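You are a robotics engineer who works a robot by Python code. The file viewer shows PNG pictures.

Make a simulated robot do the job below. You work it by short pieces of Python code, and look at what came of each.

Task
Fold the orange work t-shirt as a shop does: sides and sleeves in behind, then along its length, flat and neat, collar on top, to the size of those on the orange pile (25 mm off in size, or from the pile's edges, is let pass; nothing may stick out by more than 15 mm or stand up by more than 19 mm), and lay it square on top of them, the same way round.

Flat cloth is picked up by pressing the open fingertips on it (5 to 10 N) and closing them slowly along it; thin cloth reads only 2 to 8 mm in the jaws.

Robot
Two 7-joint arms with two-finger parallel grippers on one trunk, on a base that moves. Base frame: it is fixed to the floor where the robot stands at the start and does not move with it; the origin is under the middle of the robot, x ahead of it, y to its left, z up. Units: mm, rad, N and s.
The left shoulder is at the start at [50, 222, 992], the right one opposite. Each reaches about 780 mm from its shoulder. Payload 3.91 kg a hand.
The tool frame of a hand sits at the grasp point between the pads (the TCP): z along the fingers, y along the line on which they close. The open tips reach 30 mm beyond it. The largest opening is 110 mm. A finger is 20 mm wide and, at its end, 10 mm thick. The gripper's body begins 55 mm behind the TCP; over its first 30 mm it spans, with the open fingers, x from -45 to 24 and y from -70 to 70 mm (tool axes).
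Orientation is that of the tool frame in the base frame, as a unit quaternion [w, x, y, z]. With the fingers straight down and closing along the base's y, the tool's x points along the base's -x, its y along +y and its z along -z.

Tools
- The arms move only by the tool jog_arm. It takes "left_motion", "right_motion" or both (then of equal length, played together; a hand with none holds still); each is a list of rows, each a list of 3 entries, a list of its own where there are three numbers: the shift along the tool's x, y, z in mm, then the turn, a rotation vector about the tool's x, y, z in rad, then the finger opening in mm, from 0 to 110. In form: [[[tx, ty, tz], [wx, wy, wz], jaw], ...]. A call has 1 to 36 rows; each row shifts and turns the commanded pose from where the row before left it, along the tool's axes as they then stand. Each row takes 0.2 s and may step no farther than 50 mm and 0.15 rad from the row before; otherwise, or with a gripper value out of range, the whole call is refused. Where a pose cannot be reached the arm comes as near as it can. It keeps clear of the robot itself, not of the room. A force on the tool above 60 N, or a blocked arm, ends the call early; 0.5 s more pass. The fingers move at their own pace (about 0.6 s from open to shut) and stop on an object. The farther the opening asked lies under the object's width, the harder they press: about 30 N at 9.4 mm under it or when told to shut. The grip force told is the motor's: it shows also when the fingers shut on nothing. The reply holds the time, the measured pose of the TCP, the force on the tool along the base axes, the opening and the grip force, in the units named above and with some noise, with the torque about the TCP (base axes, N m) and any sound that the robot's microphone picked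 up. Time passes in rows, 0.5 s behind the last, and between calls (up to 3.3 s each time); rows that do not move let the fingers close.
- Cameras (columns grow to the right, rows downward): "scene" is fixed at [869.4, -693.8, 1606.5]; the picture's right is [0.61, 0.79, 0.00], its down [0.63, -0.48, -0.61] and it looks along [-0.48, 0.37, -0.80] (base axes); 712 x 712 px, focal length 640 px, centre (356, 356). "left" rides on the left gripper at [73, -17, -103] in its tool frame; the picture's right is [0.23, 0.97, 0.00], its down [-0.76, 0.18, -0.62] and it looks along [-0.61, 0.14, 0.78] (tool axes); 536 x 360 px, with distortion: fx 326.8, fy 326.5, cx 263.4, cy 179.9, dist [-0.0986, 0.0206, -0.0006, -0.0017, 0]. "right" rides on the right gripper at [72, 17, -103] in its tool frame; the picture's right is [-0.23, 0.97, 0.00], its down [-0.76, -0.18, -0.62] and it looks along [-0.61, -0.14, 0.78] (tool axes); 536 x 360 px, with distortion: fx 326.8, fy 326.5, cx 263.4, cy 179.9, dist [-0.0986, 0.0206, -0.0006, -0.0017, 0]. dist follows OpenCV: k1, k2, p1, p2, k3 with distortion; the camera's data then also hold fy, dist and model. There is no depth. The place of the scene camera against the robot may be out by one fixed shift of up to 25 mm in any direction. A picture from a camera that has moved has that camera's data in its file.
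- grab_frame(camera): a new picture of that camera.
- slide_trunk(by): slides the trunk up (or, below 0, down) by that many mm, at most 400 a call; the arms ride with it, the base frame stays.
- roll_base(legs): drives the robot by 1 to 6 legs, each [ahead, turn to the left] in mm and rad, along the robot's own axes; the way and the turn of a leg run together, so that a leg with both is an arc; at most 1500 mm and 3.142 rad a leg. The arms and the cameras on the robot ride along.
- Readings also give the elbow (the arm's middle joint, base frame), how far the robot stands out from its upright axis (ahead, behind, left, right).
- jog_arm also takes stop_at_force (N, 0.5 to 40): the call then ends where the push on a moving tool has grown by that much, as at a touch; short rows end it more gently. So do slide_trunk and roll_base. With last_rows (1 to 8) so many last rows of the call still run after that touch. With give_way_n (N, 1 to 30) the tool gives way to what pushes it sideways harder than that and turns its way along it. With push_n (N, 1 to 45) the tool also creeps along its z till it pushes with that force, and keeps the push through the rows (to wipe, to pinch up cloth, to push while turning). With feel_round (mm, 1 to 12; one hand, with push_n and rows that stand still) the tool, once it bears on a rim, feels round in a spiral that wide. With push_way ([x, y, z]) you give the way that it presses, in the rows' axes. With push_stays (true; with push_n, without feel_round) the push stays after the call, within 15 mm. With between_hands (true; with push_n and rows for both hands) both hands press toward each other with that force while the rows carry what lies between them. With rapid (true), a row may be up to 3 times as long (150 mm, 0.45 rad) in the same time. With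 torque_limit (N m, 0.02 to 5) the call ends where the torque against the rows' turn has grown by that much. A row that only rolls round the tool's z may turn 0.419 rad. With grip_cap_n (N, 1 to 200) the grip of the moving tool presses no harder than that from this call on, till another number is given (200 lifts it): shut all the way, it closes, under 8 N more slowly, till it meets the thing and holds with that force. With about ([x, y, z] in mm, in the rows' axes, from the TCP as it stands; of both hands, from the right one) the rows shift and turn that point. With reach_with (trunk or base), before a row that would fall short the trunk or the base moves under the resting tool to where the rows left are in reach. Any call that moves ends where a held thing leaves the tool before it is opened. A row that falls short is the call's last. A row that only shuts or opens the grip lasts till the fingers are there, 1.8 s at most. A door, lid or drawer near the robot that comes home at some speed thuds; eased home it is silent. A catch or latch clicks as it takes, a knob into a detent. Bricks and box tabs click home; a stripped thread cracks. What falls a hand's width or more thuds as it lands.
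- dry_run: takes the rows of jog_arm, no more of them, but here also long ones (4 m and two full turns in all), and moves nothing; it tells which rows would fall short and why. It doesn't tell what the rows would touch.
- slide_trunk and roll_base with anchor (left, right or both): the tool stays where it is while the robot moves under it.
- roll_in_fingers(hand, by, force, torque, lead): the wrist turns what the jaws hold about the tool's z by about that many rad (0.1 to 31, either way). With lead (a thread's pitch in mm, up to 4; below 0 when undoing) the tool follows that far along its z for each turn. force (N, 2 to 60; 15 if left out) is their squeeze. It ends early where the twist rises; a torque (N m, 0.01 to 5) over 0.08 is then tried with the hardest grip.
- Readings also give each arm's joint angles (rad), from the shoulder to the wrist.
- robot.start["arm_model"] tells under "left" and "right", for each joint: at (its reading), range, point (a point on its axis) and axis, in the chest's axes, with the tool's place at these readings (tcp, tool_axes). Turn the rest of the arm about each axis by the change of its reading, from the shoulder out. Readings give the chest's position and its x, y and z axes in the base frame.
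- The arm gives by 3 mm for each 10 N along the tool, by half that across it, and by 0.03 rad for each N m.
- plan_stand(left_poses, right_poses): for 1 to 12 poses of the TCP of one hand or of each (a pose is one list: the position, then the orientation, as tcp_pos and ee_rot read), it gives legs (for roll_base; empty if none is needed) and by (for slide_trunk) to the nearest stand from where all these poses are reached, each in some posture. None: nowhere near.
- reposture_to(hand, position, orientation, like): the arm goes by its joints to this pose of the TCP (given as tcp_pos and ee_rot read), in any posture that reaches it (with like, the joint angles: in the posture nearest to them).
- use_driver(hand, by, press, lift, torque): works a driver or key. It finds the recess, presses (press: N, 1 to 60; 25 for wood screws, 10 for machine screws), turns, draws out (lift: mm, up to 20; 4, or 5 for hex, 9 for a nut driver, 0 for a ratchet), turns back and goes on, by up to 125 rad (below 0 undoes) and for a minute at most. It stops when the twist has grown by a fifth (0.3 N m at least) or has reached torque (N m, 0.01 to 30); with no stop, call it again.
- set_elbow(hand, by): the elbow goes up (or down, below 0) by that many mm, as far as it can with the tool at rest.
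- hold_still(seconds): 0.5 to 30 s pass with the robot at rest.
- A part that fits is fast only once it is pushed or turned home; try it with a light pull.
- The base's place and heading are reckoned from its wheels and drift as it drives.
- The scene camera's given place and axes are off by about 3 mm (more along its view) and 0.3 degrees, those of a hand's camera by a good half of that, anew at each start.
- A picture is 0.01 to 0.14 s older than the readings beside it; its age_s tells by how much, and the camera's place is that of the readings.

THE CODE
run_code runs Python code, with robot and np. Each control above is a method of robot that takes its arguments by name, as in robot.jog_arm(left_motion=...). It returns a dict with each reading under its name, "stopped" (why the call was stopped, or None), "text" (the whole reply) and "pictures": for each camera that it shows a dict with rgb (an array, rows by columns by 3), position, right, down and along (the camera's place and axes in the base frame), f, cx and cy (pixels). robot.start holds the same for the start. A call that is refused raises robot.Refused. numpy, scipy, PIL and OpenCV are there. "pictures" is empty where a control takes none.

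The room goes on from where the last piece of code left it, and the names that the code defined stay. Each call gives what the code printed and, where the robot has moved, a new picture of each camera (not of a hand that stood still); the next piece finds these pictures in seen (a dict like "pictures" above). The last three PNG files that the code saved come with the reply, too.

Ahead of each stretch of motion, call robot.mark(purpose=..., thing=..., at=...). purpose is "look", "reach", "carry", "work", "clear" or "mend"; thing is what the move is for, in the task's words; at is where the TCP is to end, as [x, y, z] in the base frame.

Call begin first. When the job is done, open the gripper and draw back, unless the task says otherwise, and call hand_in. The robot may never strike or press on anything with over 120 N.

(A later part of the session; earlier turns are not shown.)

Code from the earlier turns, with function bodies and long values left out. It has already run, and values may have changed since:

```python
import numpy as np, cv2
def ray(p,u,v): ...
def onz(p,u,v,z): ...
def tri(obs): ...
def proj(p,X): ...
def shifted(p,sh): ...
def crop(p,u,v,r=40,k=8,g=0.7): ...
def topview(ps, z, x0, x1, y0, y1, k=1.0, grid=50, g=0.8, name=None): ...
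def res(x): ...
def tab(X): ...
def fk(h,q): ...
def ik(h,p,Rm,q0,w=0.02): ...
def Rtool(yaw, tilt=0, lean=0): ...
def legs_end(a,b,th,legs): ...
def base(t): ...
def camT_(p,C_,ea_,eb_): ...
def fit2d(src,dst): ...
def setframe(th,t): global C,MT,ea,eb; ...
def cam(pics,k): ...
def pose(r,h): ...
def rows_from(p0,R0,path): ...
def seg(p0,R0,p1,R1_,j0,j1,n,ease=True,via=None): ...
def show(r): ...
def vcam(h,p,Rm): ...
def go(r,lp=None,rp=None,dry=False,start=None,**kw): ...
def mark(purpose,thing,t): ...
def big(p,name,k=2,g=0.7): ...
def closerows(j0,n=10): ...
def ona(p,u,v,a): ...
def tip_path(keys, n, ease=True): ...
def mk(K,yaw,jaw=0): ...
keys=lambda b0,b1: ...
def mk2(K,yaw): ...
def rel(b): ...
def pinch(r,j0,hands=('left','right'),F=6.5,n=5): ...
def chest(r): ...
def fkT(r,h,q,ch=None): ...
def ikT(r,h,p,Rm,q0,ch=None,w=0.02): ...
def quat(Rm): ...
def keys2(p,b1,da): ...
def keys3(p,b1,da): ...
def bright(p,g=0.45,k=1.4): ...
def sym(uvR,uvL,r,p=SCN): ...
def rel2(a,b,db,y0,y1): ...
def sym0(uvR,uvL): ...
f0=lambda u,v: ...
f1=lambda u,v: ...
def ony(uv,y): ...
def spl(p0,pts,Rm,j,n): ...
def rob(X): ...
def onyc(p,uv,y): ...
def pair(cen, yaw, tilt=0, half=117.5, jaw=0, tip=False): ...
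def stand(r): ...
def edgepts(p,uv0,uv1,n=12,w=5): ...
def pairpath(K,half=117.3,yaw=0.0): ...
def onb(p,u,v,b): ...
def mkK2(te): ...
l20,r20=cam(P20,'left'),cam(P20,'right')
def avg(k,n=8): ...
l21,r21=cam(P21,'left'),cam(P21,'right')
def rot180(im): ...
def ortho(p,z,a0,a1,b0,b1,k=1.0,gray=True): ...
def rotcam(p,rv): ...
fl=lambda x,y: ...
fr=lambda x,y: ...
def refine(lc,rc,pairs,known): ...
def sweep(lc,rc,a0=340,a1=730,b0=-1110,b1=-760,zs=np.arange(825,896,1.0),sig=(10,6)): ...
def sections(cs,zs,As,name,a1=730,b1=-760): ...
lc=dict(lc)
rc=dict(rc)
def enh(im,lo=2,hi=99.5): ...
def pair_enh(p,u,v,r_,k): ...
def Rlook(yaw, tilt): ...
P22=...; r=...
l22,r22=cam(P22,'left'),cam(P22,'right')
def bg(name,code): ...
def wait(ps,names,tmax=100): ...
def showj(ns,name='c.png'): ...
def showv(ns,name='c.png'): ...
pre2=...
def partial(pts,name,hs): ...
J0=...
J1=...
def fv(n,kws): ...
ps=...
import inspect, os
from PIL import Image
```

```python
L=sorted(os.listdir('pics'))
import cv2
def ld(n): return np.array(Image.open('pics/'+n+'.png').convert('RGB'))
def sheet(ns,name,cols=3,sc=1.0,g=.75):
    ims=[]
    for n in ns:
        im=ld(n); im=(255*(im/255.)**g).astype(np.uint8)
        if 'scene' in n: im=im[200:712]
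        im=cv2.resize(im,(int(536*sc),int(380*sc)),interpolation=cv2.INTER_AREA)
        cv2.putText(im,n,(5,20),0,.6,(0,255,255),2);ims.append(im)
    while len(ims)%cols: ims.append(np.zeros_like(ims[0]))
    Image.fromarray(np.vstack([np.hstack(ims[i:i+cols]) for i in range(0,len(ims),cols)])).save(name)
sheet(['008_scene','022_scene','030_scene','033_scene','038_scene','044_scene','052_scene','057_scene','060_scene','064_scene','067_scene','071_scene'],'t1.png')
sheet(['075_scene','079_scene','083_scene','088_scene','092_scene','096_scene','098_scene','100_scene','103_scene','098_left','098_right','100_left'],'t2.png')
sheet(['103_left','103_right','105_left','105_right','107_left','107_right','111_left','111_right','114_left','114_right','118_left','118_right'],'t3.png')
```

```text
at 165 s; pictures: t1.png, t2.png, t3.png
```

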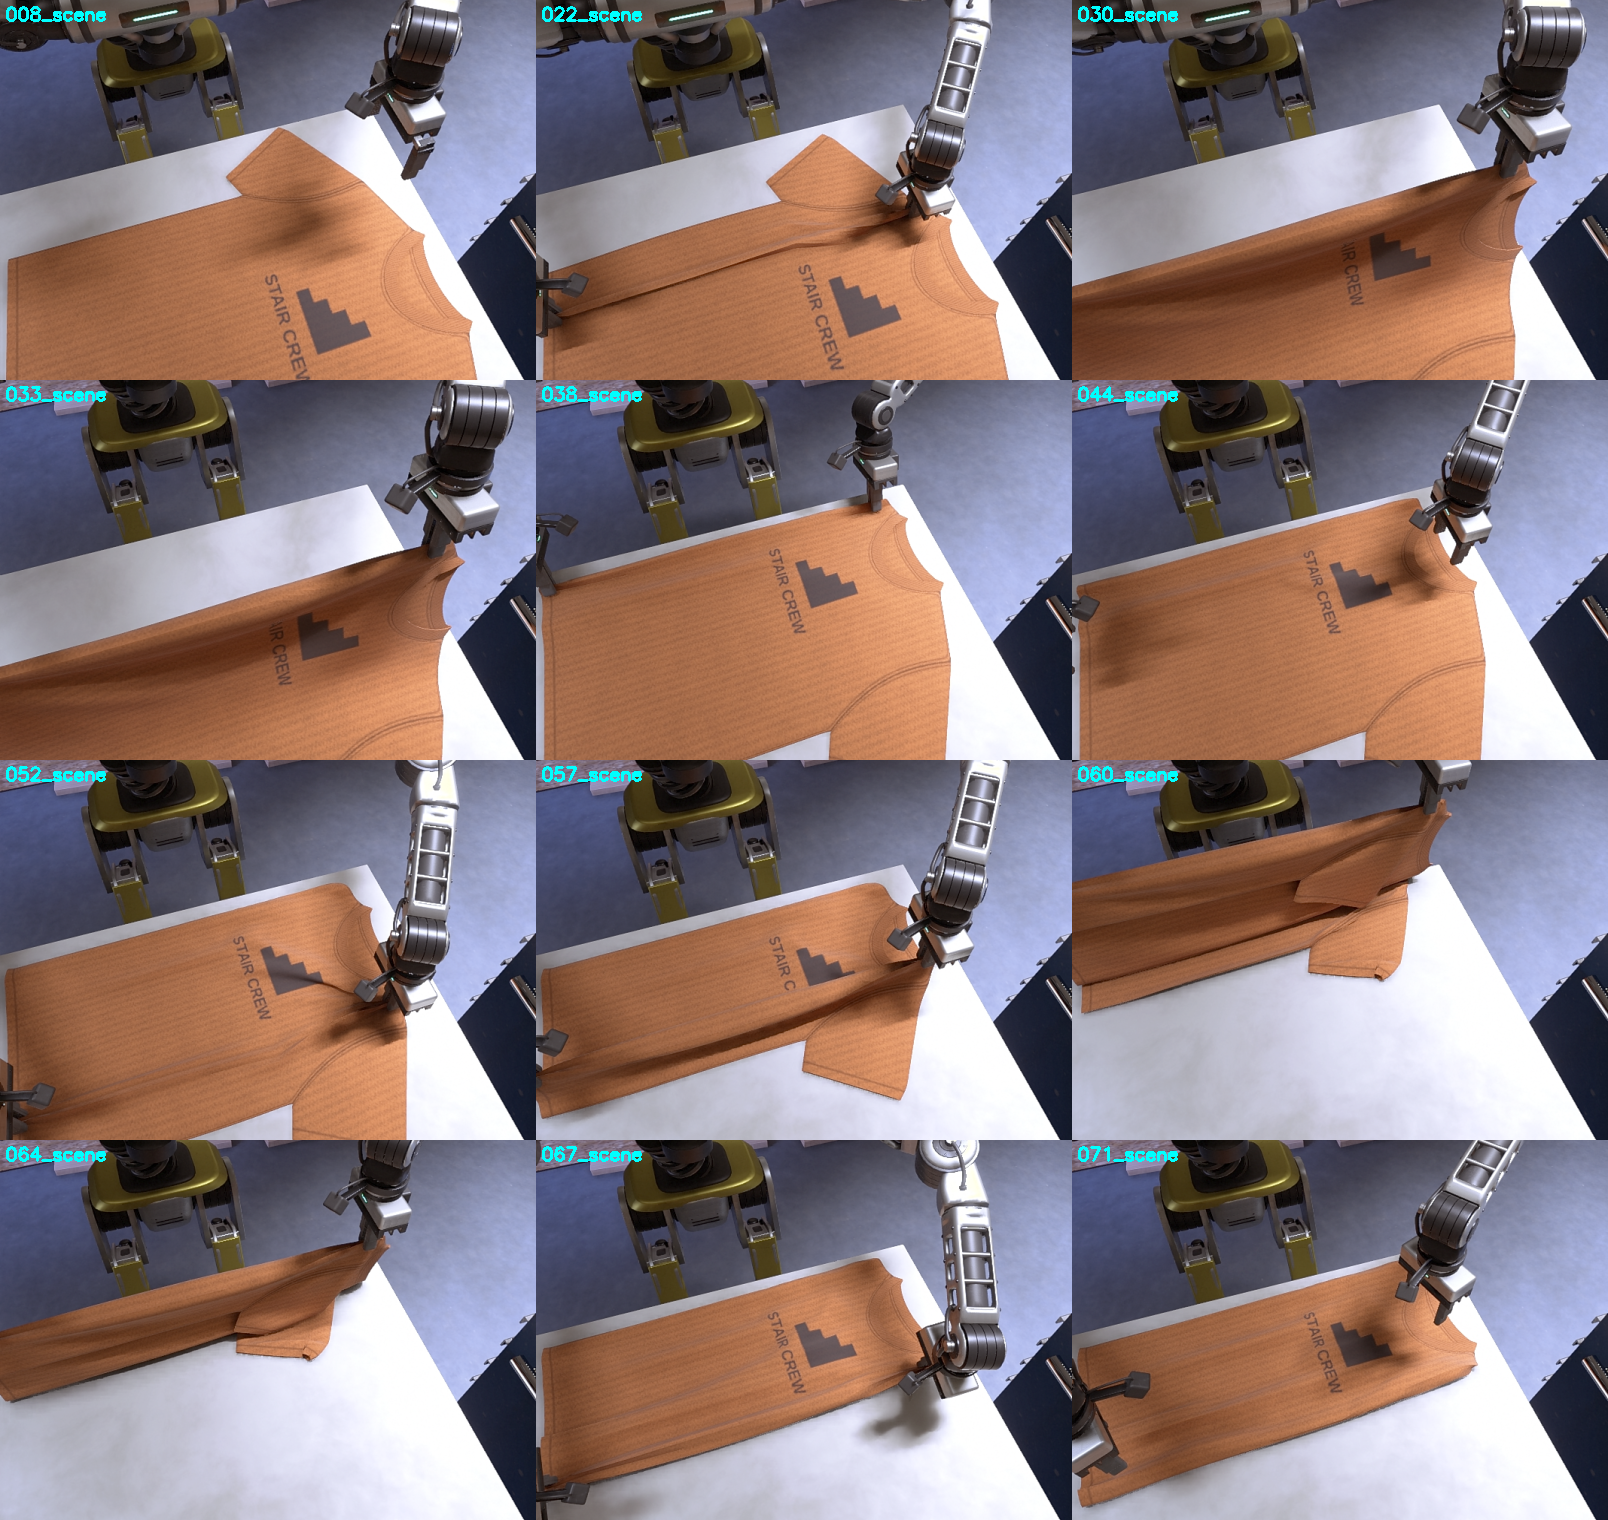

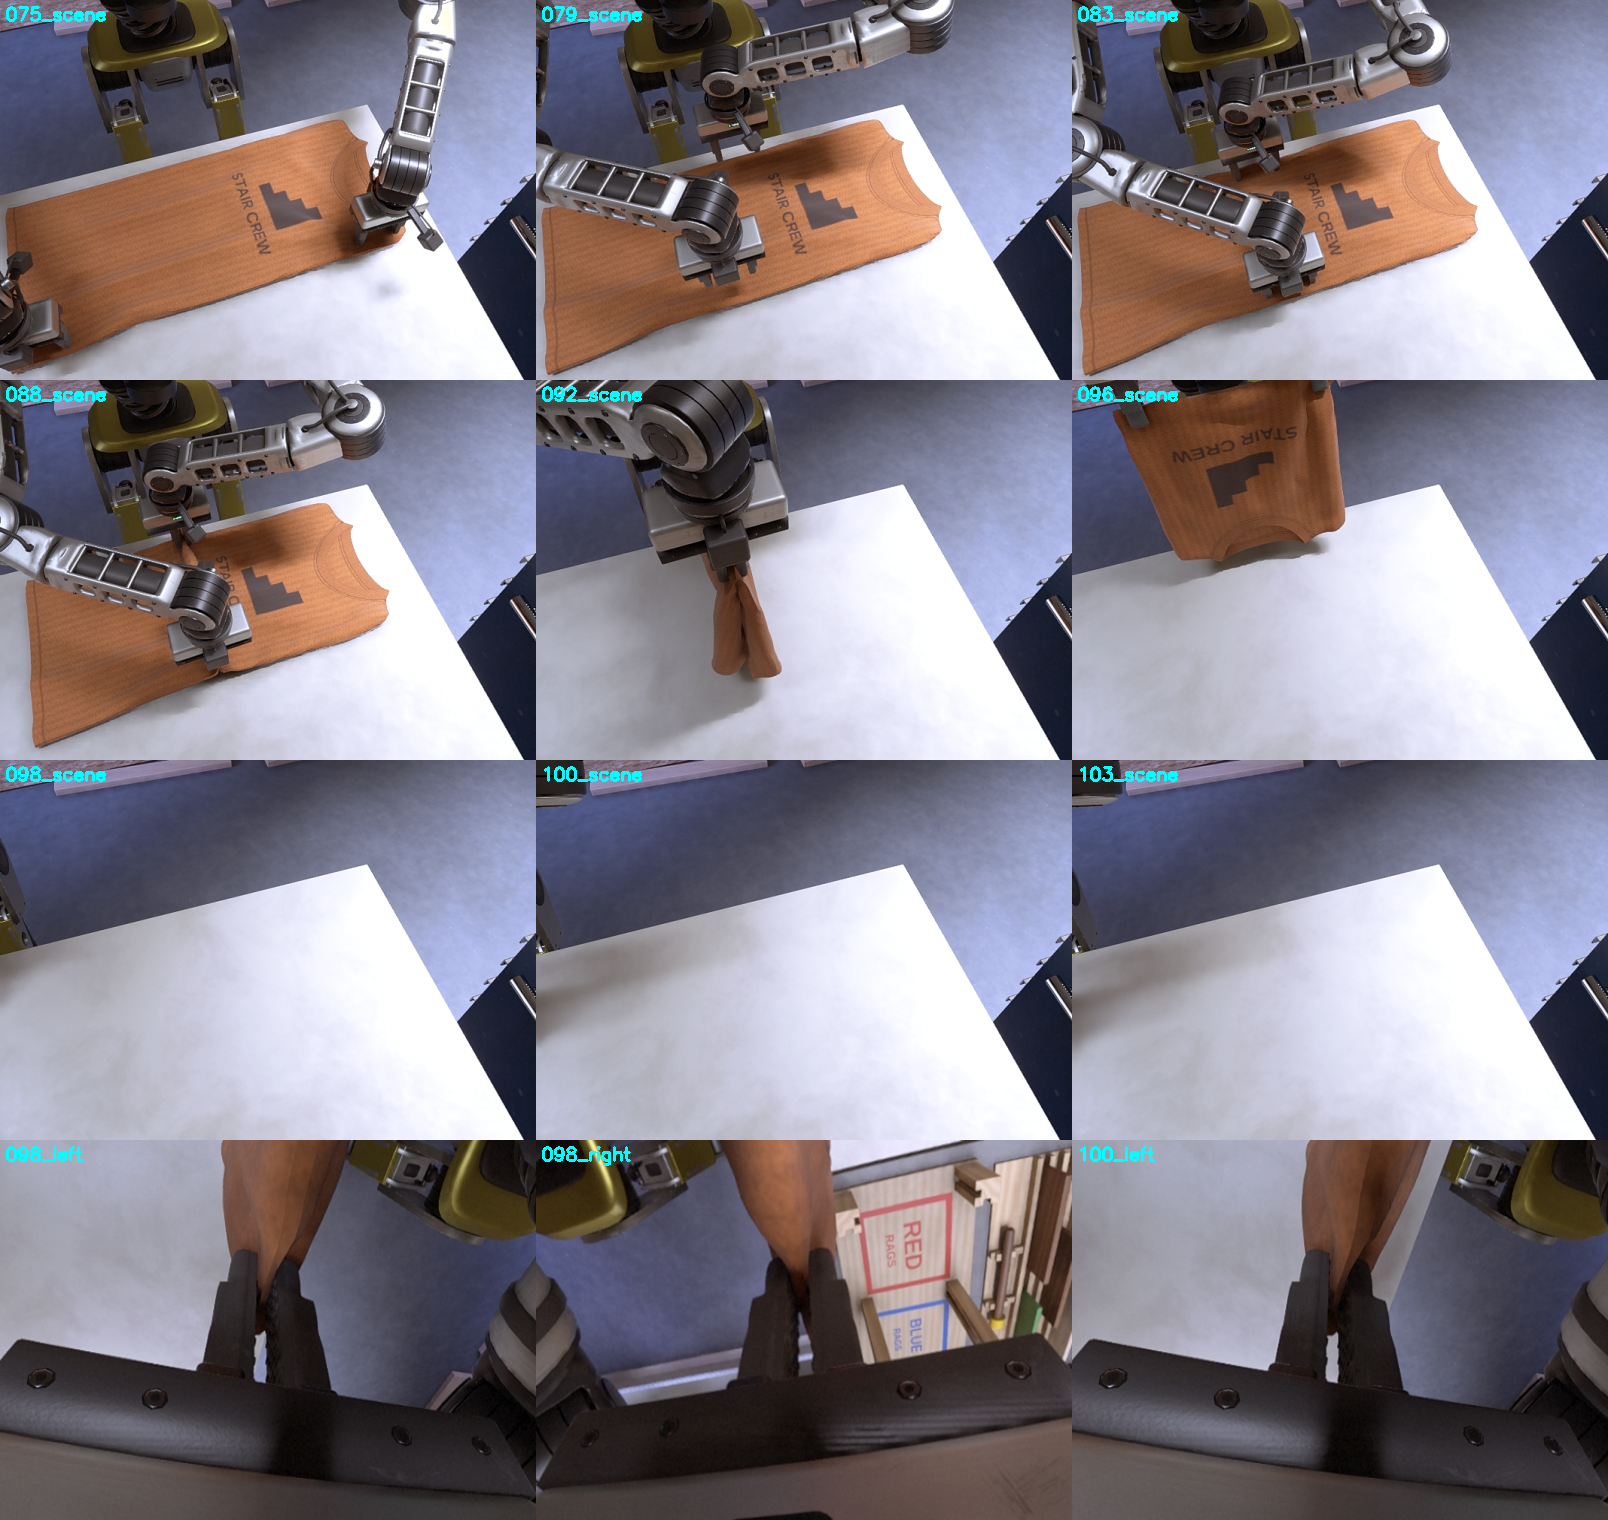

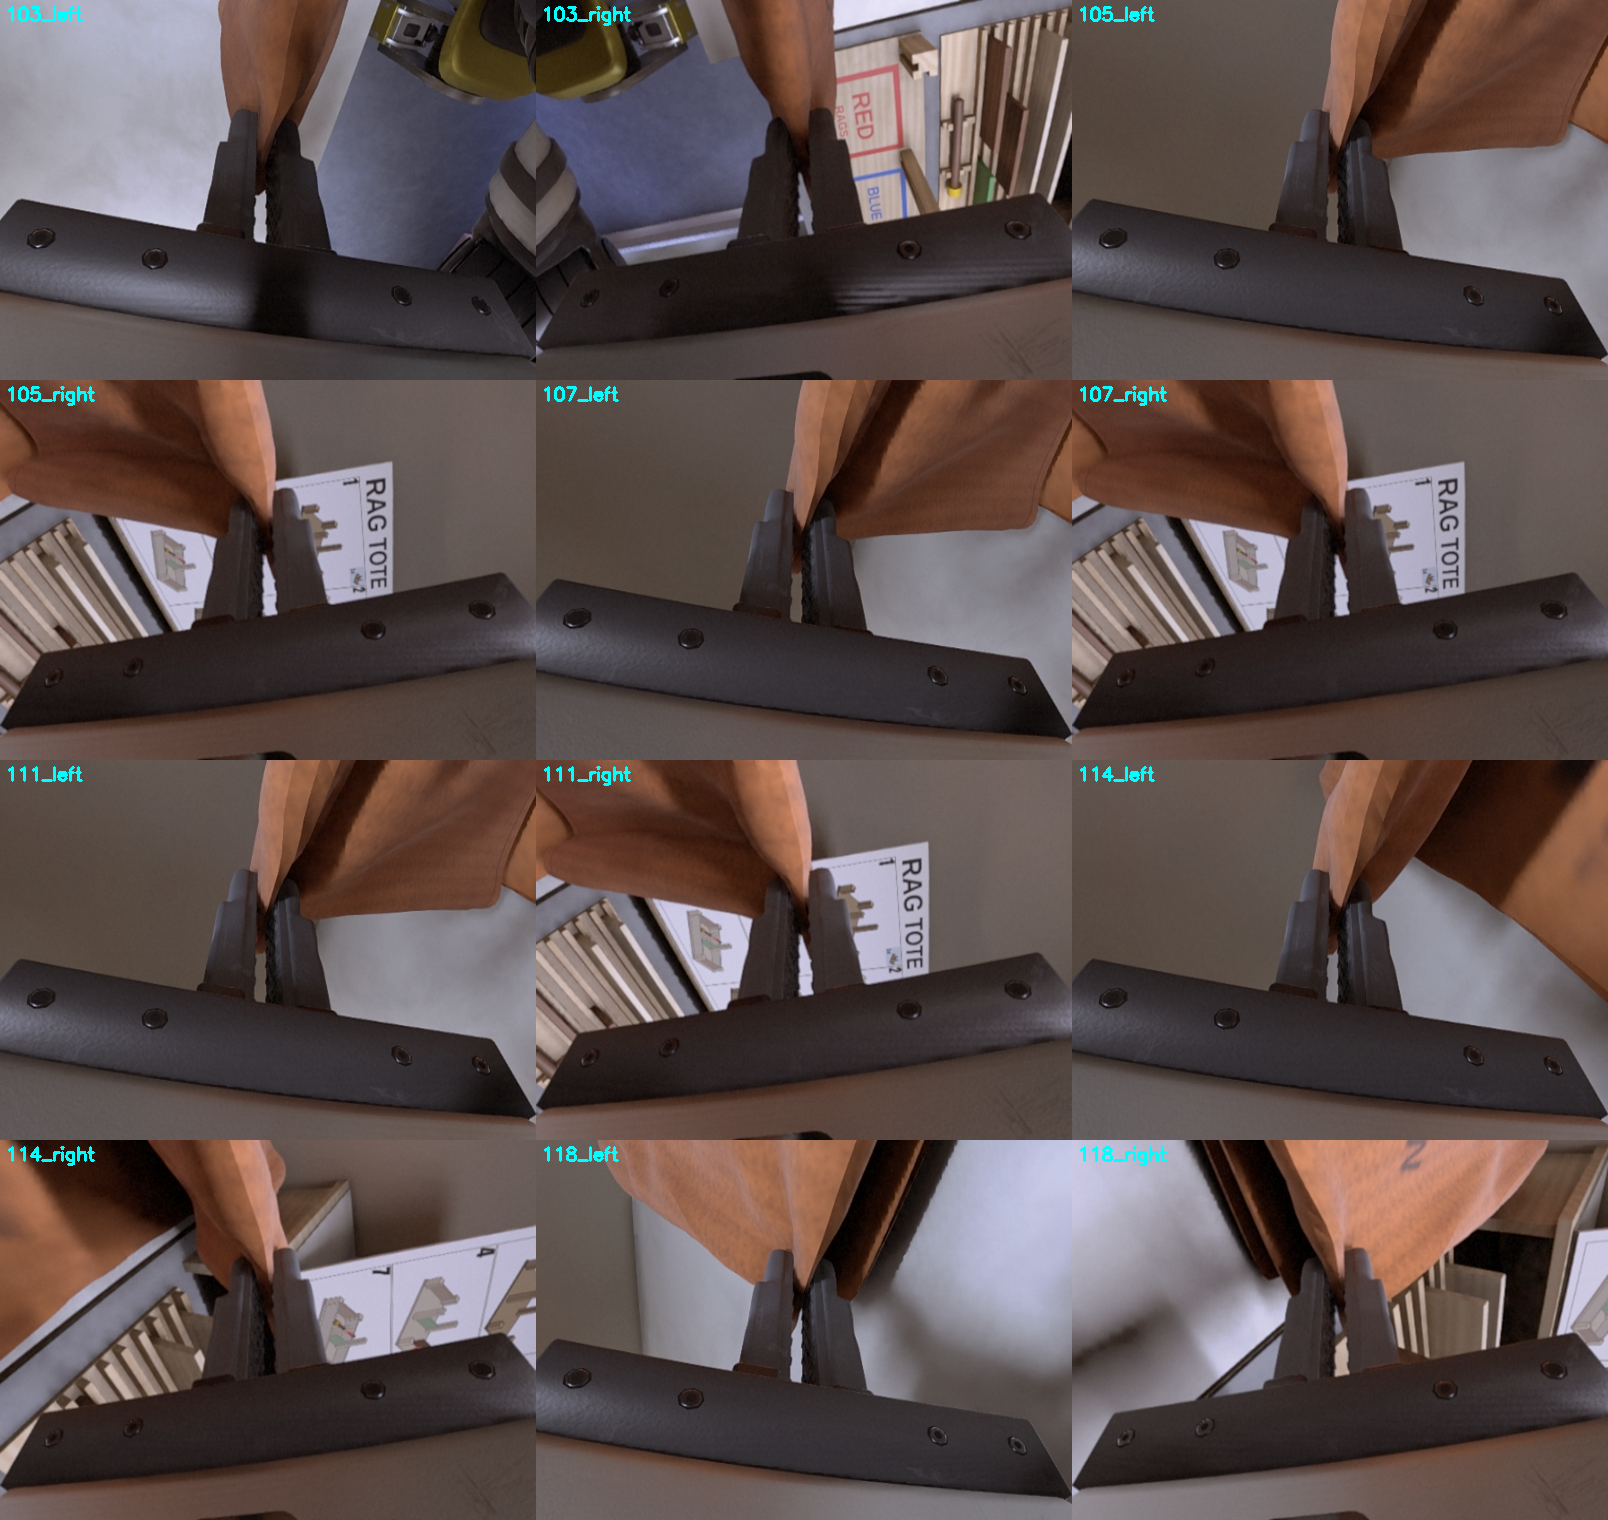

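```python
print(os.cpu_count())
for n in ['R5','R7','R9','R10','R11','R12','R14','R15','R16','R17','R18','R19','R20']:
    x=globals()[n]
    try: print(n,{k:x[k] for k in x if 'open' in k or 'time' in k or 'jaw' in k})
    except Exception as e: print(n,e)
print(r.keys())
pre3=pre2+'''
def crease_clamp(yb,dep=.03,w=.014):
    x=s.x;U=s.U;k=abs(U[:,1]-.3599)<.03
    sel=k&(abs(abs(x[:,1]+.935)-yb)<w)
    idx=np.where(sel)[0]
    p=np.array([.381,-.935,.049])
    R=Rot.from_rotvec([0,-.85,0]).as_matrix()
    loc=[]
    for i in idx:
        dv=int(round((U[i,1]-.3599)/.0243));fl=abs(U[i,0])>.14
        off,top=(.0018,.0235) if fl else (.005,.027)
        loc.append([-dv*off,x[i,1]-p[1],top-(.0237 if dv else 0)])
    loc=np.array(loc);print('clamp u',sorted(set(np.round(U[idx,0]*1000))),len(idx))
    morph(s,'c',idx,loc@R.T,p);s.cl['c']=(idx,loc)
KL=[(703,312,1.44),(680,306,1.41),(640,296,1.34),(574,258,1.2),(508,198,1.06),(439,123,.95),(400,74,.88),(381,49,.85)]
def rehang(shake=0):
    s.run(3.5,{'c':path([(a,-935,z,0,-t,0) for a,z,t in KL[::-1]]+[(702,-935,358,0,-1.43,0),(700,-935,385,0,-1.4,0)])});s.run(.6);snap('hang')
    if shake:
        s.run(1.6,{'c':lambda u:(np.array([.7,-.935,.385+shake*(1-np.cos(u*2*np.pi*4))/2]),Rot.from_rotvec([0,-1.4,0]).as_matrix())});s.run(.6);snap('shaken')
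    s.run(1.2,{'c':path([(700,-935,385,0,-1.4,0),(702,-935,358,0,-1.43,0),(703,-935,312,0,-1.44,0)])});s.run(.3)
    s.run(4,{'c':path([(a,-935,z,0,-t,0) for a,z,t in KL])});s.run(.2);s.cl={};s.run(.6);snap('laid')
'''
J0=pre3+'''
load();snap('start');print(np.round(s.x[abs(s.U[:,1]-.3599)<.005]*1000)[:,1]+935)
crease_clamp(.068);rehang();fin('j0')
'''
J1=pre3+'''
load();snap('start')
crease_clamp(.050);rehang();fin('j1')
'''
ps=[bg('j0',J0),bg('j1',J1)];wait(ps,['j0','j1']);showv(['j0','j1'])
```

```text
2
R5 {}
R7 {}
R9 {}
R10 {}
R11 {}
R12 {}
R14 {}
R15 {}
R16 {}
R17 {}
R18 {}
R19 {}
R20 {}
dict_keys(['stopped', 'text', 'clock', 'left_tcp_pos', 'left_ee_rot', 'left_force', 'left_wrist_torque', 'left_finger_gap', 'left_finger_force', 'left_joint angles', 'left_elbow', 'right_tcp_pos', 'right_ee_rot', 'right_force', 'right_wrist_torque', 'right_finger_gap', 'right_finger_force', 'right_joint angles', 'right_elbow', "left joints allow a turn about the tool's z of", "right joints allow a turn about the tool's z of", 'trunk travel left (down, up)', 'robot x, y, heading', 'stands out', 'chest position', 'chest axes', 'pictures'])
== j0
start a 361..714 -761..-1104(342) -779..-1087(307) -790..-1078(288) -780..-1087(306) -769..-1098(329) zmax 79 top med 45
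[ -42.  -62.  -82. -102. -122. -143. -123. -103.  -82.  -62.  -41.  -20.
    0.   21.   42.   62.   83.  104.  124.  144.  123.  103.   83.   63.
   43.]
clamp u [np.float64(-227.0), np.float64(-83.0), np.float64(-62.0), np.float64(62.0), np.float64(227.0)] 13
hang a 647..746 -794..-1071(276) -793..-1074(281) -790..-1078(288) -820..-1047(227) -843..-1023(180) zmax 401 top med 250
laid a 355..710 -796..-1073(276) -792..-1077(285) -788..-1079(290) -800..-1066(266) -834..-1031(197) zmax 87 top med 57

== j1
start a 361..714 -761..-1104(342) -779..-1087(307) -790..-1078(288) -780..-1087(306) -769..-1098(329) zmax 79 top med 45
clamp u [np.float64(-248.0), np.float64(-227.0), np.float64(-62.0), np.float64(-41.0), np.float64(41.0), np.float64(62.0), np.float64(227.0), np.float64(248.0)] 20
hang a 629..765 -803..-1065(262) -798..-1072(274) -790..-1070(279) -824..-1040(216) -849..-1034(185) zmax 402 top med 250
laid a 357..706 -789..-1057(267) -786..-1071(284) -788..-1076(288) -801..-1051(249) -839..-1006(166) zmax 93 top med 61

[0, 0]
at 165 s; pictures: c.png
```

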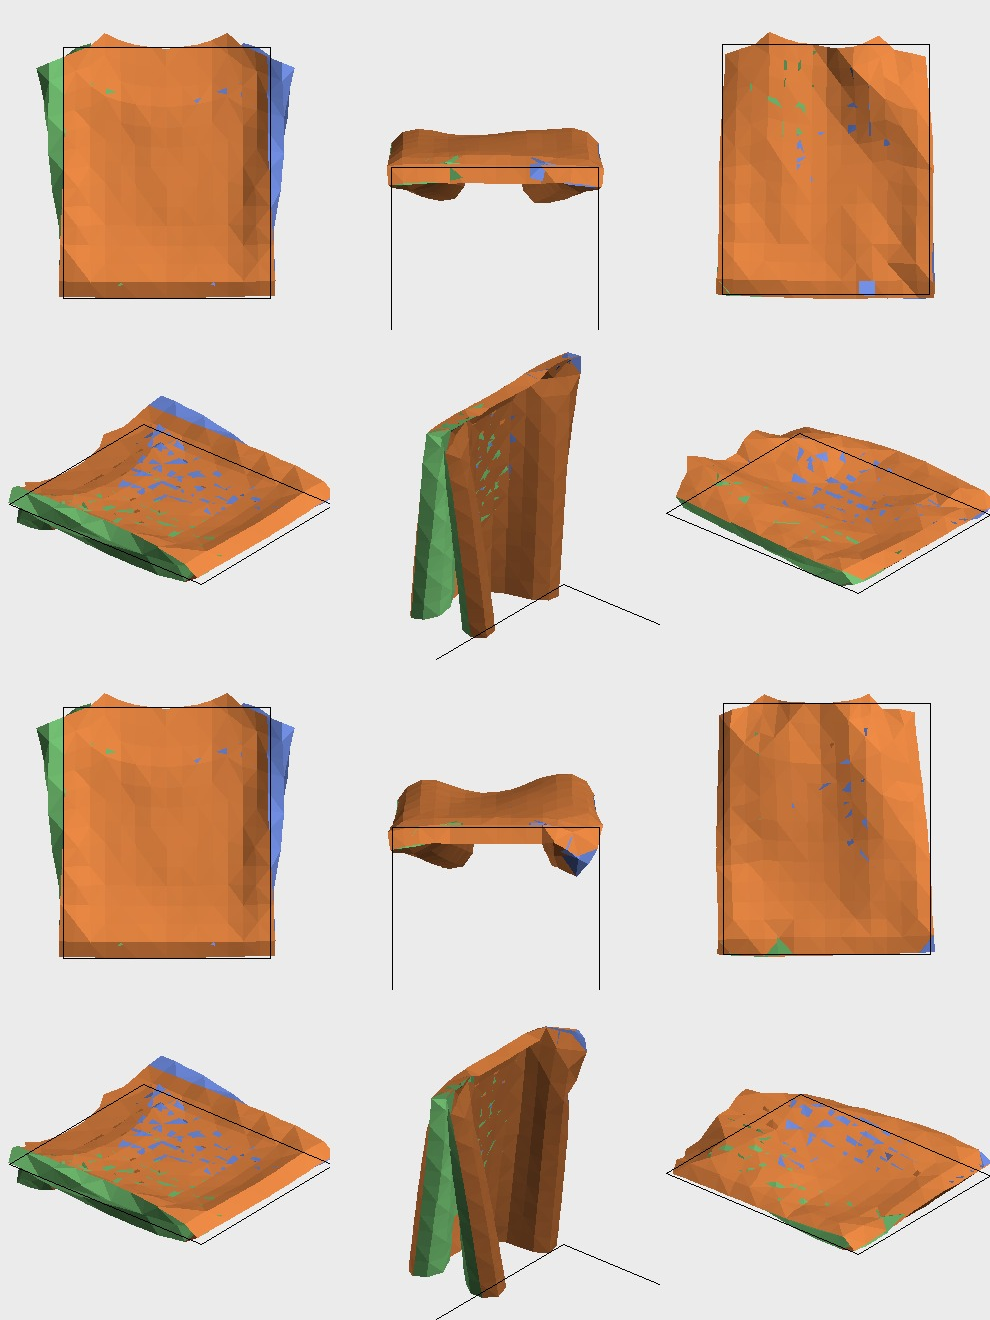

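```python
for n in ['R5','R7','R9','R10','R11','R12','R14','R15','R16','R17','R18','R19','R20']:
    x=globals()[n]
    try: print(n,x['clock'],x['left_finger_gap'],x['right_finger_gap'],x['left_finger_force'],x['right_finger_force'])
    except Exception as e: print(n,e)
J0=pre3+'''
load();crease_clamp(.073,w=.016);rehang();pickle.dump(s,open('s73.pk','wb'))
load();crease_clamp(.093,w=.016);rehang();fin('j0')
'''
J1=pre3+'''
load();crease_clamp(.083,w=.01);rehang()
load();crease_clamp(.083,w=.025);rehang();fin('j1')
'''
ps=[bg('j0',J0),bg('j1',J1)];wait(ps,['j0','j1']);showv(['j0','j1'])
```

```text
R5 33.3 4.1 3.5 30.0 30.1
R7 46.4 57.1 56.8 0.0 0.0
R9 79.1 7.0 8.4 10.0 15.1
R10 87.3 6.7 8.1 9.0 14.0
R11 90.3 56.5 57.1 0.1 0.0
R12 98.8 56.5 56.0 0.0 0.1
R14 113.8 7.2 7.8 25.6 22.5
R15 118.6 7.0 7.5 25.1 20.7
R16 130.8 6.7 7.2 24.1 21.2
R17 133.0 6.7 7.2 24.1 20.8
R18 139.6 6.7 7.0 23.5 20.8
R19 151.0 6.7 7.0 22.7 19.8
R20 157.1 6.7 7.0 22.6 20.4
== j0
clamp u [np.float64(-227.0), np.float64(-207.0), np.float64(-83.0), np.float64(-62.0), np.float64(62.0), np.float64(83.0), np.float64(207.0), np.float64(227.0)] 24
hang a 655..757 -795..-1074(279) -793..-1075(282) -790..-1079(289) -806..-1064(258) -817..-1051(234) zmax 402 top med 251
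laid a 355..712 -786..-1072(285) -785..-1071(286) -789..-1079(290) -795..-1075(280) -824..-1062(238) zmax 85 top med 55
clamp u [np.float64(-207.0), np.float64(-186.0), np.float64(-103.0), np.float64(-83.0), np.float64(83.0), np.float64(103.0), np.float64(186.0), np.float64(207.0)] 24
hang a 650..756 -784..-1083(299) -791..-1077(285) -790..-1079(288) -798..-1071(272) -802..-1069(266) zmax 396 top med 251
laid a 354..704 -783..-1081(297) -789..-1075(286) -790..-1079(289) -793..-1078(284) -813..-1057(243) zmax 93 top med 53

== j1
clamp u [np.float64(-207.0), np.float64(-83.0), np.float64(83.0), np.float64(207.0)] 12
hang a 651..756 -782..-1085(302) -790..-1077(286) -790..-1078(287) -802..-1067(264) -809..-1061(251) zmax 403 top med 253
laid a 356..704 -788..-1076(288) -789..-1077(287) -789..-1079(290) -798..-1072(273) -818..-1049(231) zmax 88 top med 59
clamp u [np.float64(-227.0), np.float64(-207.0), np.float64(-186.0), np.float64(-103.0), np.float64(-83.0), np.float64(-62.0), np.float64(62.0), np.float64(83.0), np.float64(103.0), np.float64(186.0), np.float64(207.0), np.float64(227.0)] 36
hang a 655..762 -794..-1074(280) -793..-1075(282) -790..-1079(289) -799..-1069(270) -804..-1064(259) zmax 396 top med 251
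laid a 353..706 -801..-1080(279) -794..-1079(285) -789..-1079(289) -795..-1076(280) -813..-1072(259) zmax 107 top med 52

[0, 0]
at 165 s; pictures: c.png
```

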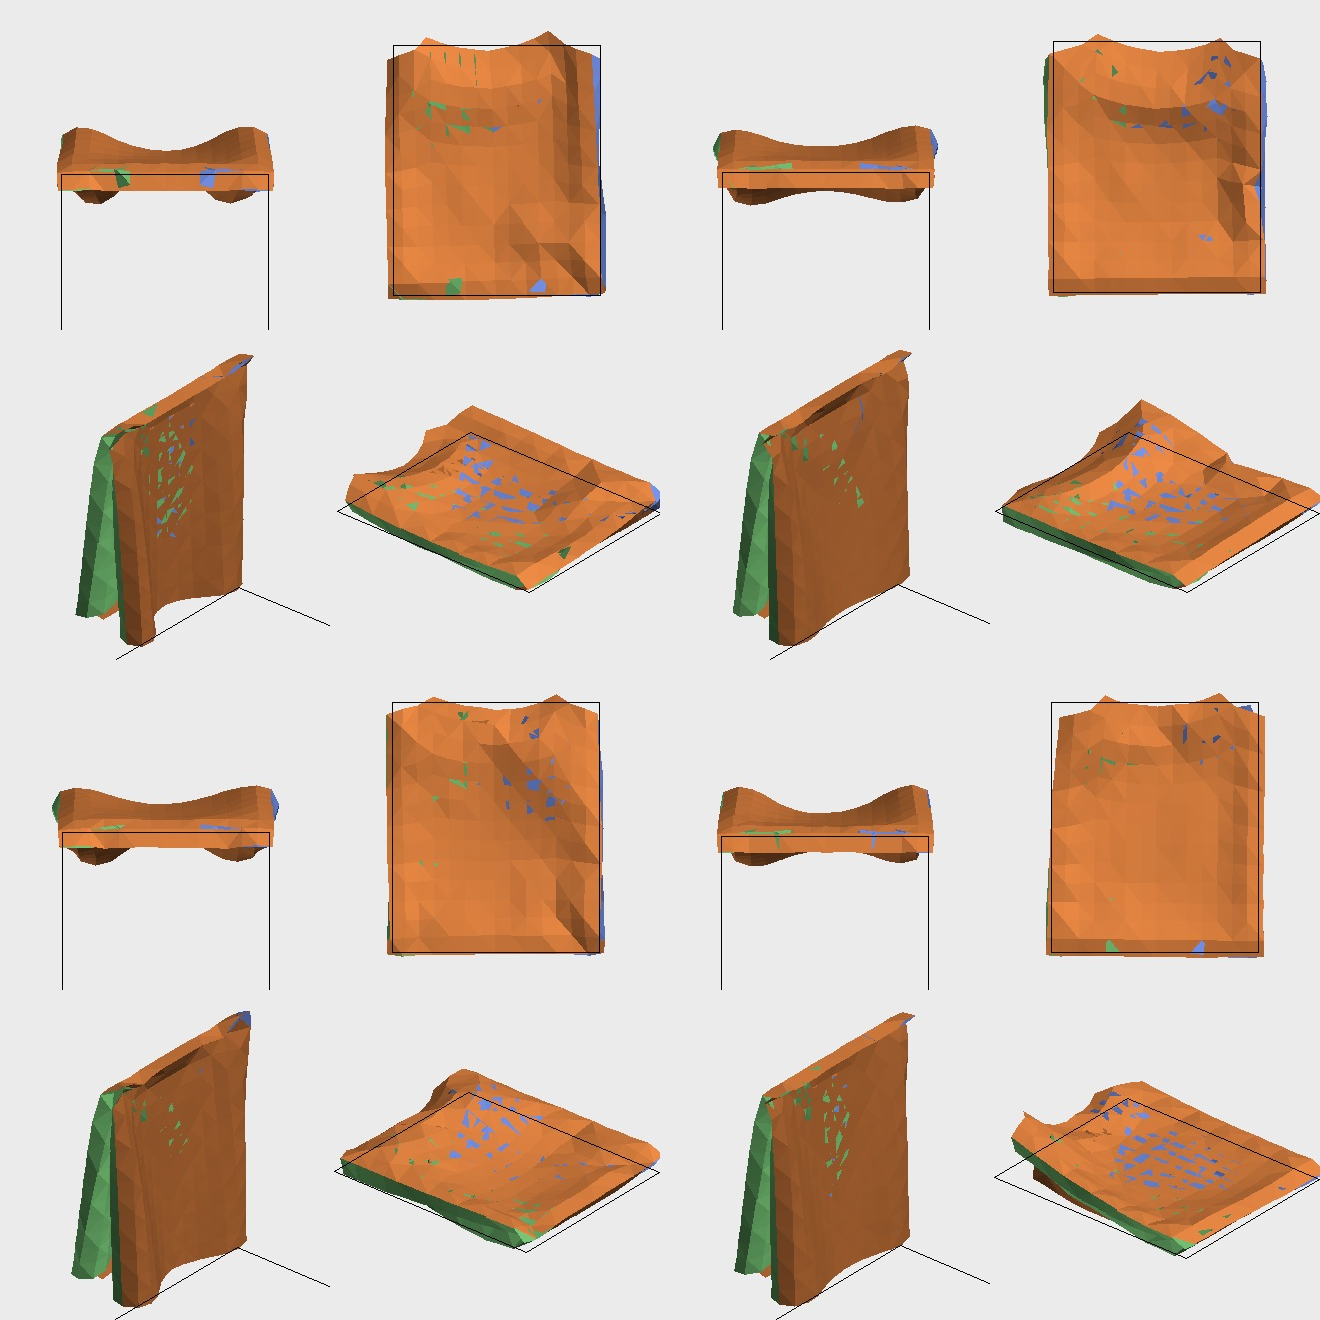

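```python
def two(a,b,name,g=.6,k=1.5):
    ims=[cv2.resize((255*(np.asarray(x,float)/255.)**g).astype(np.uint8),None,fx=k,fy=k,interpolation=cv2.INTER_CUBIC) for x in (a,b)]
    Image.fromarray(np.hstack(ims)).save(name)
two(l21['rgb'],r21['rgb'],'t1.png');two(l20['rgb'],r20['rgb'],'t2.png')
print({k:(np.round(v,3) if k!='rgb' else v.shape) for k,v in l21.items() if k not in('model',)})
print(r['text'])
print(L[:1] if isinstance(L,list) else '', sorted(os.listdir('pics'))[-40:])
two(ld('013_left'),ld('013_right'),'t3.png')
```

```text
{'position': array([ 161.63 , -835.047, 1244.   ]), 'right': array([-0.121,  0.992, -0.027]), 'down': array([0.627, 0.097, 0.773]), 'along': array([ 0.769,  0.077, -0.634]), 'f': np.float64(326.8), 'cx': np.float64(263.4), 'cy': np.float64(179.9), 'fy': np.float64(326.5), 'dist': array([-0.099,  0.021, -0.001, -0.002,  0.   ]), 'age_s': np.float64(0.093), 'rgb': (360, 536, 3)}
clock: 165.2
left_tcp_pos: [673.3, -920.3, 965.5]
left_ee_rot: [0.188, 0.341, 0.918, -0.069]
left_force: [-1.4, 2.2, -1.6]
left_wrist_torque: [-0.29, -0.16, -0.09]
left_finger_gap: 109.9
left_finger_force: 0.1
left_joint angles: [1.836, 0.728, -2.089, 1.468, -1.471, 0.876, -2.798]
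left_elbow: [448.0, -653.0, 1223.0]
right_tcp_pos: [494.3, -1358.1, 1039.8]
right_ee_rot: [0.112, -0.019, 0.993, 0.002]
right_force: [-1.0, 0.6, 0.3]
right_wrist_torque: [-0.23, -0.26, 0.08]
right_finger_gap: 109.9
right_finger_force: 0.1
right_joint angles: [1.967, 0.73, -2.018, 1.422, -1.307, 1.229, -2.897]
right_elbow: [171.0, -1419.0, 1254.0]
left joints allow a turn about the tool's z of: [0.175, -5.934]
right joints allow a turn about the tool's z of: [5.934, 0.0]
trunk travel left (down, up): [-414.0, 68.0]
robot x, y, heading: [52.8, -947.8, -0.337]
stands out: [620.0, 290.0, 480.0, 480.0]
chest position: [51.2, -945.4, 1171.9]
chest axes: [[0.944, -0.3299, 0.0001], [0.3299, 0.944, 0.0], [-0.0001, 0.0, 1.0]]
['000_left.json'] ['198_left.json', '198_left.png', '199_left.json', '199_left.png', '200_right.json', '200_right.png', '201_right.json', '201_right.png', '202_right.json', '202_right.png', '203_right.json', '203_right.png', '204_right.json', '204_right.png', '205_right.json', '205_right.png', '206_right.json', '206_right.png', '207_right.json', '207_right.png', '208_right.json', '208_right.png', '209_right.json', '209_right.png', '210_right.json', '210_right.png', '211_right.json', '211_right.png', '212_left.json', '212_left.png', '212_right.json', '212_right.png', '212_scene.json', '212_scene.png', '213_left.json', '213_left.png', '214_right.json', '214_right.png', '215_scene.json', '215_scene.png']
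at 165 s; pictures: t1.png, t2.png, t3.png
```

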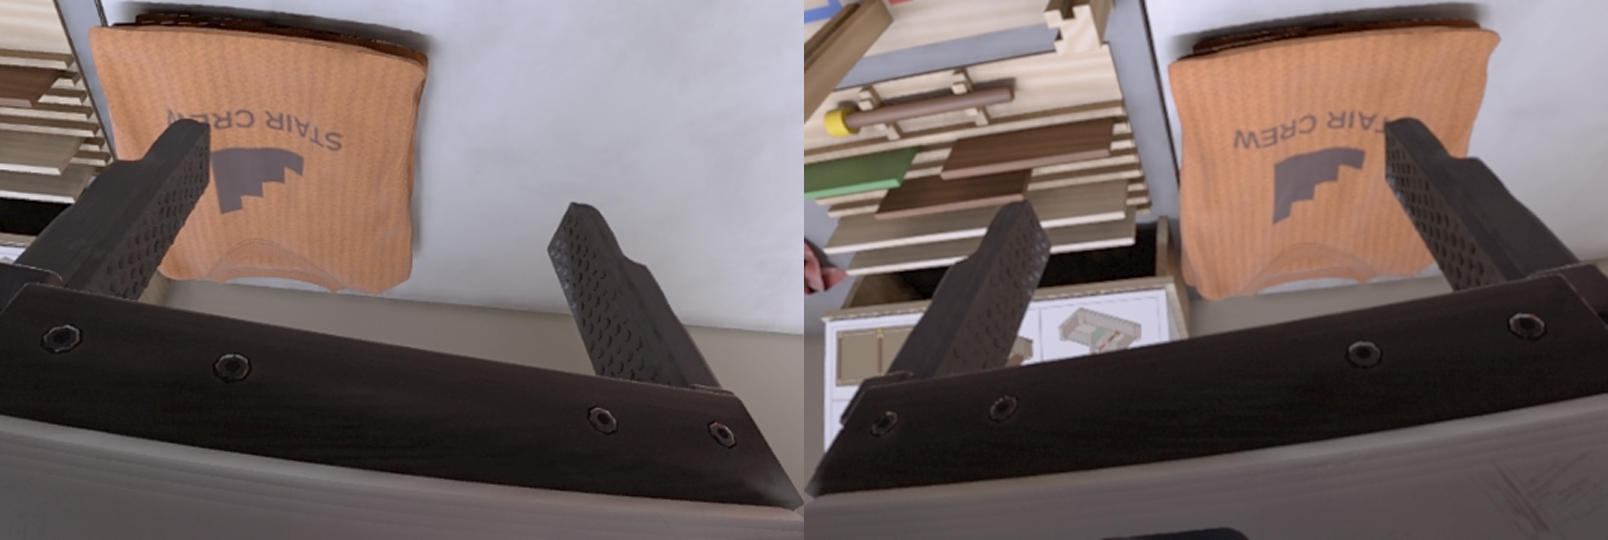

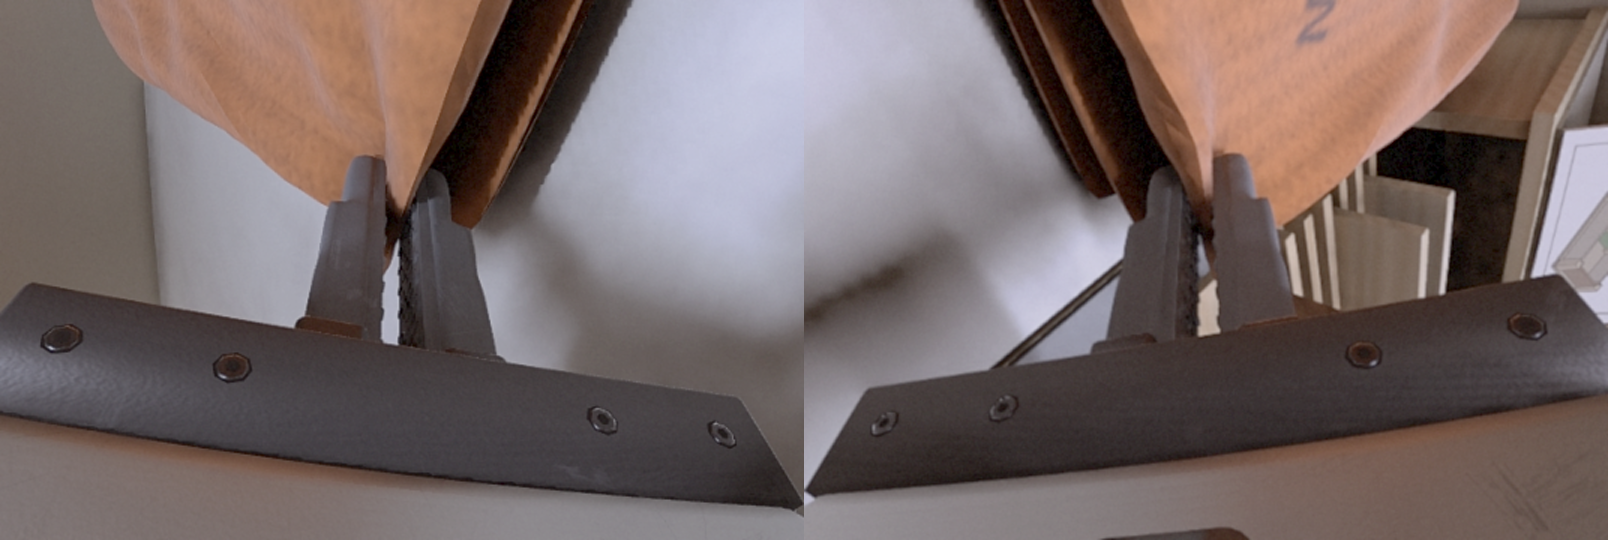

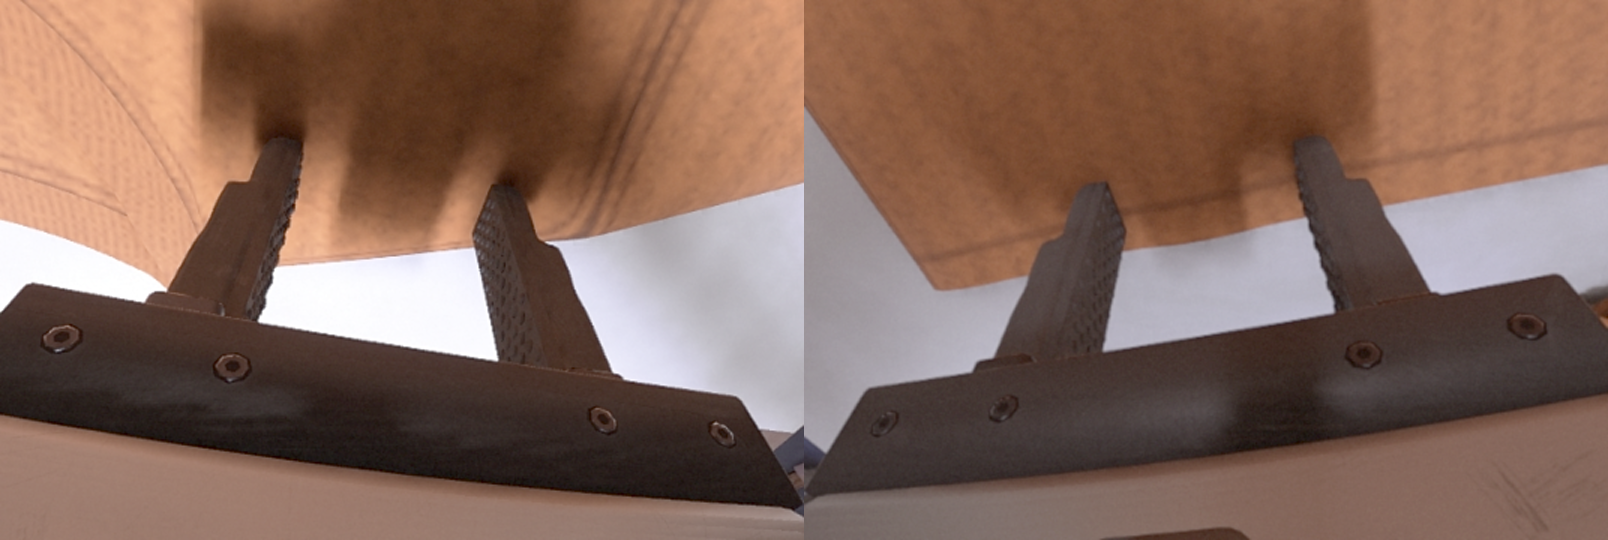

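```python
def zoom(p,x0,x1,y0,y1,k=5,g=.45,marks=()):
    im=(255*(np.asarray(p['rgb'],float)/255.)**g).astype(np.uint8)[y0:y1,x0:x1]
    im=cv2.resize(im,None,fx=k,fy=k,interpolation=cv2.INTER_CUBIC)
    for X,c in marks:
        uv=np.atleast_2d(proj(p,np.array(X,float)))
        for u,v in uv: cv2.circle(im,(int((u-x0+.5)*k),int((v-y0+.5)*k)),2,c,-1)
    return im
mk_=lambda a,z,c:([[a,b,z] for b in range(-1070,-790,20)],c)
M=[mk_(360,802,(0,255,0)),mk_(360,833,(0,0,255)),mk_(365,848,(255,255,0))]
Image.fromarray(np.vstack([zoom(lc,40,330,0,75,marks=M),zoom(rc,215,505,0,75,marks=M)])).save('t1.png')
Image.fromarray(np.hstack([zoom(l20,220,440,0,200,k=4,g=.4),zoom(r20,100,320,0,200,k=4,g=.4)])).save('t2.png')
print(np.round(l20['position']),np.round(r20['position']))
Image.fromarray(np.hstack([zoom(cam(P22,'left') if False else l22,0,300,0,220,k=3,g=.45),zoom(r22,236,536,0,220,k=3,g=.45)])).save('t3.png')
```

```text
Traceback (most recent call last):
  File "code91", line 10, in <module>
    Image.fromarray(np.vstack([zoom(lc,40,330,0,75,marks=M),zoom(rc,215,505,0,75,marks=M)])).save('t1.png')
                               ~~~~^^^^^^^^^^^^^^^^^^^^^^^^
  File "code91", line 6, in zoom
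    for u,v in uv: cv2.circle(im,(int((u-x0+.5)*k),int((v-y0+.5)*k)),2,c,-1)
        ^^^
ValueError: too many values to unpack (expected 2)
at 165 s; pictures: none, as the robot has not moved
```

```python
print(proj(lc,np.array([[360,-900,802.],[360,-950,802.],[360,-950,812.]])))
def uvs(p,X):
    o=proj(p,np.array(X,float));return np.c_[o[0],o[1]] if isinstance(o,tuple) else np.atleast_2d(o)
def zoom(p,x0,x1,y0,y1,k=5,g=.45,marks=()):
    im=(255*(np.asarray(p['rgb'],float)/255.)**g).astype(np.uint8)[y0:y1,x0:x1]
    im=cv2.resize(im,None,fx=k,fy=k,interpolation=cv2.INTER_CUBIC)
    for X,c in marks:
        for u,v in uvs(p,X): cv2.circle(im,(int((u-x0+.5)*k),int((v-y0+.5)*k)),2,c,-1)
    return im
Image.fromarray(np.vstack([zoom(lc,40,330,0,75,marks=M),zoom(rc,215,505,0,75,marks=M)])).save('t1.png')
Image.fromarray(np.hstack([zoom(l20,220,440,0,200,k=4,g=.4),zoom(r20,100,320,0,200,k=4,g=.4)])).save('t2.png')
print(np.round(l20['position']),np.round(r20['position']))
Image.fromarray(np.hstack([zoom(l22,0,300,0,220,k=3,g=.45),zoom(r22,236,536,0,220,k=3,g=.45)])).save('t3.png')
```

```text
(array([206.52341043, 169.30515031, 167.60295614]), array([13.00188027,  8.73604593, 11.88348934]))
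[ 291. -890.  951.] [ 294. -979.  953.]
at 165 s; pictures: t1.png, t2.png, t3.png
```

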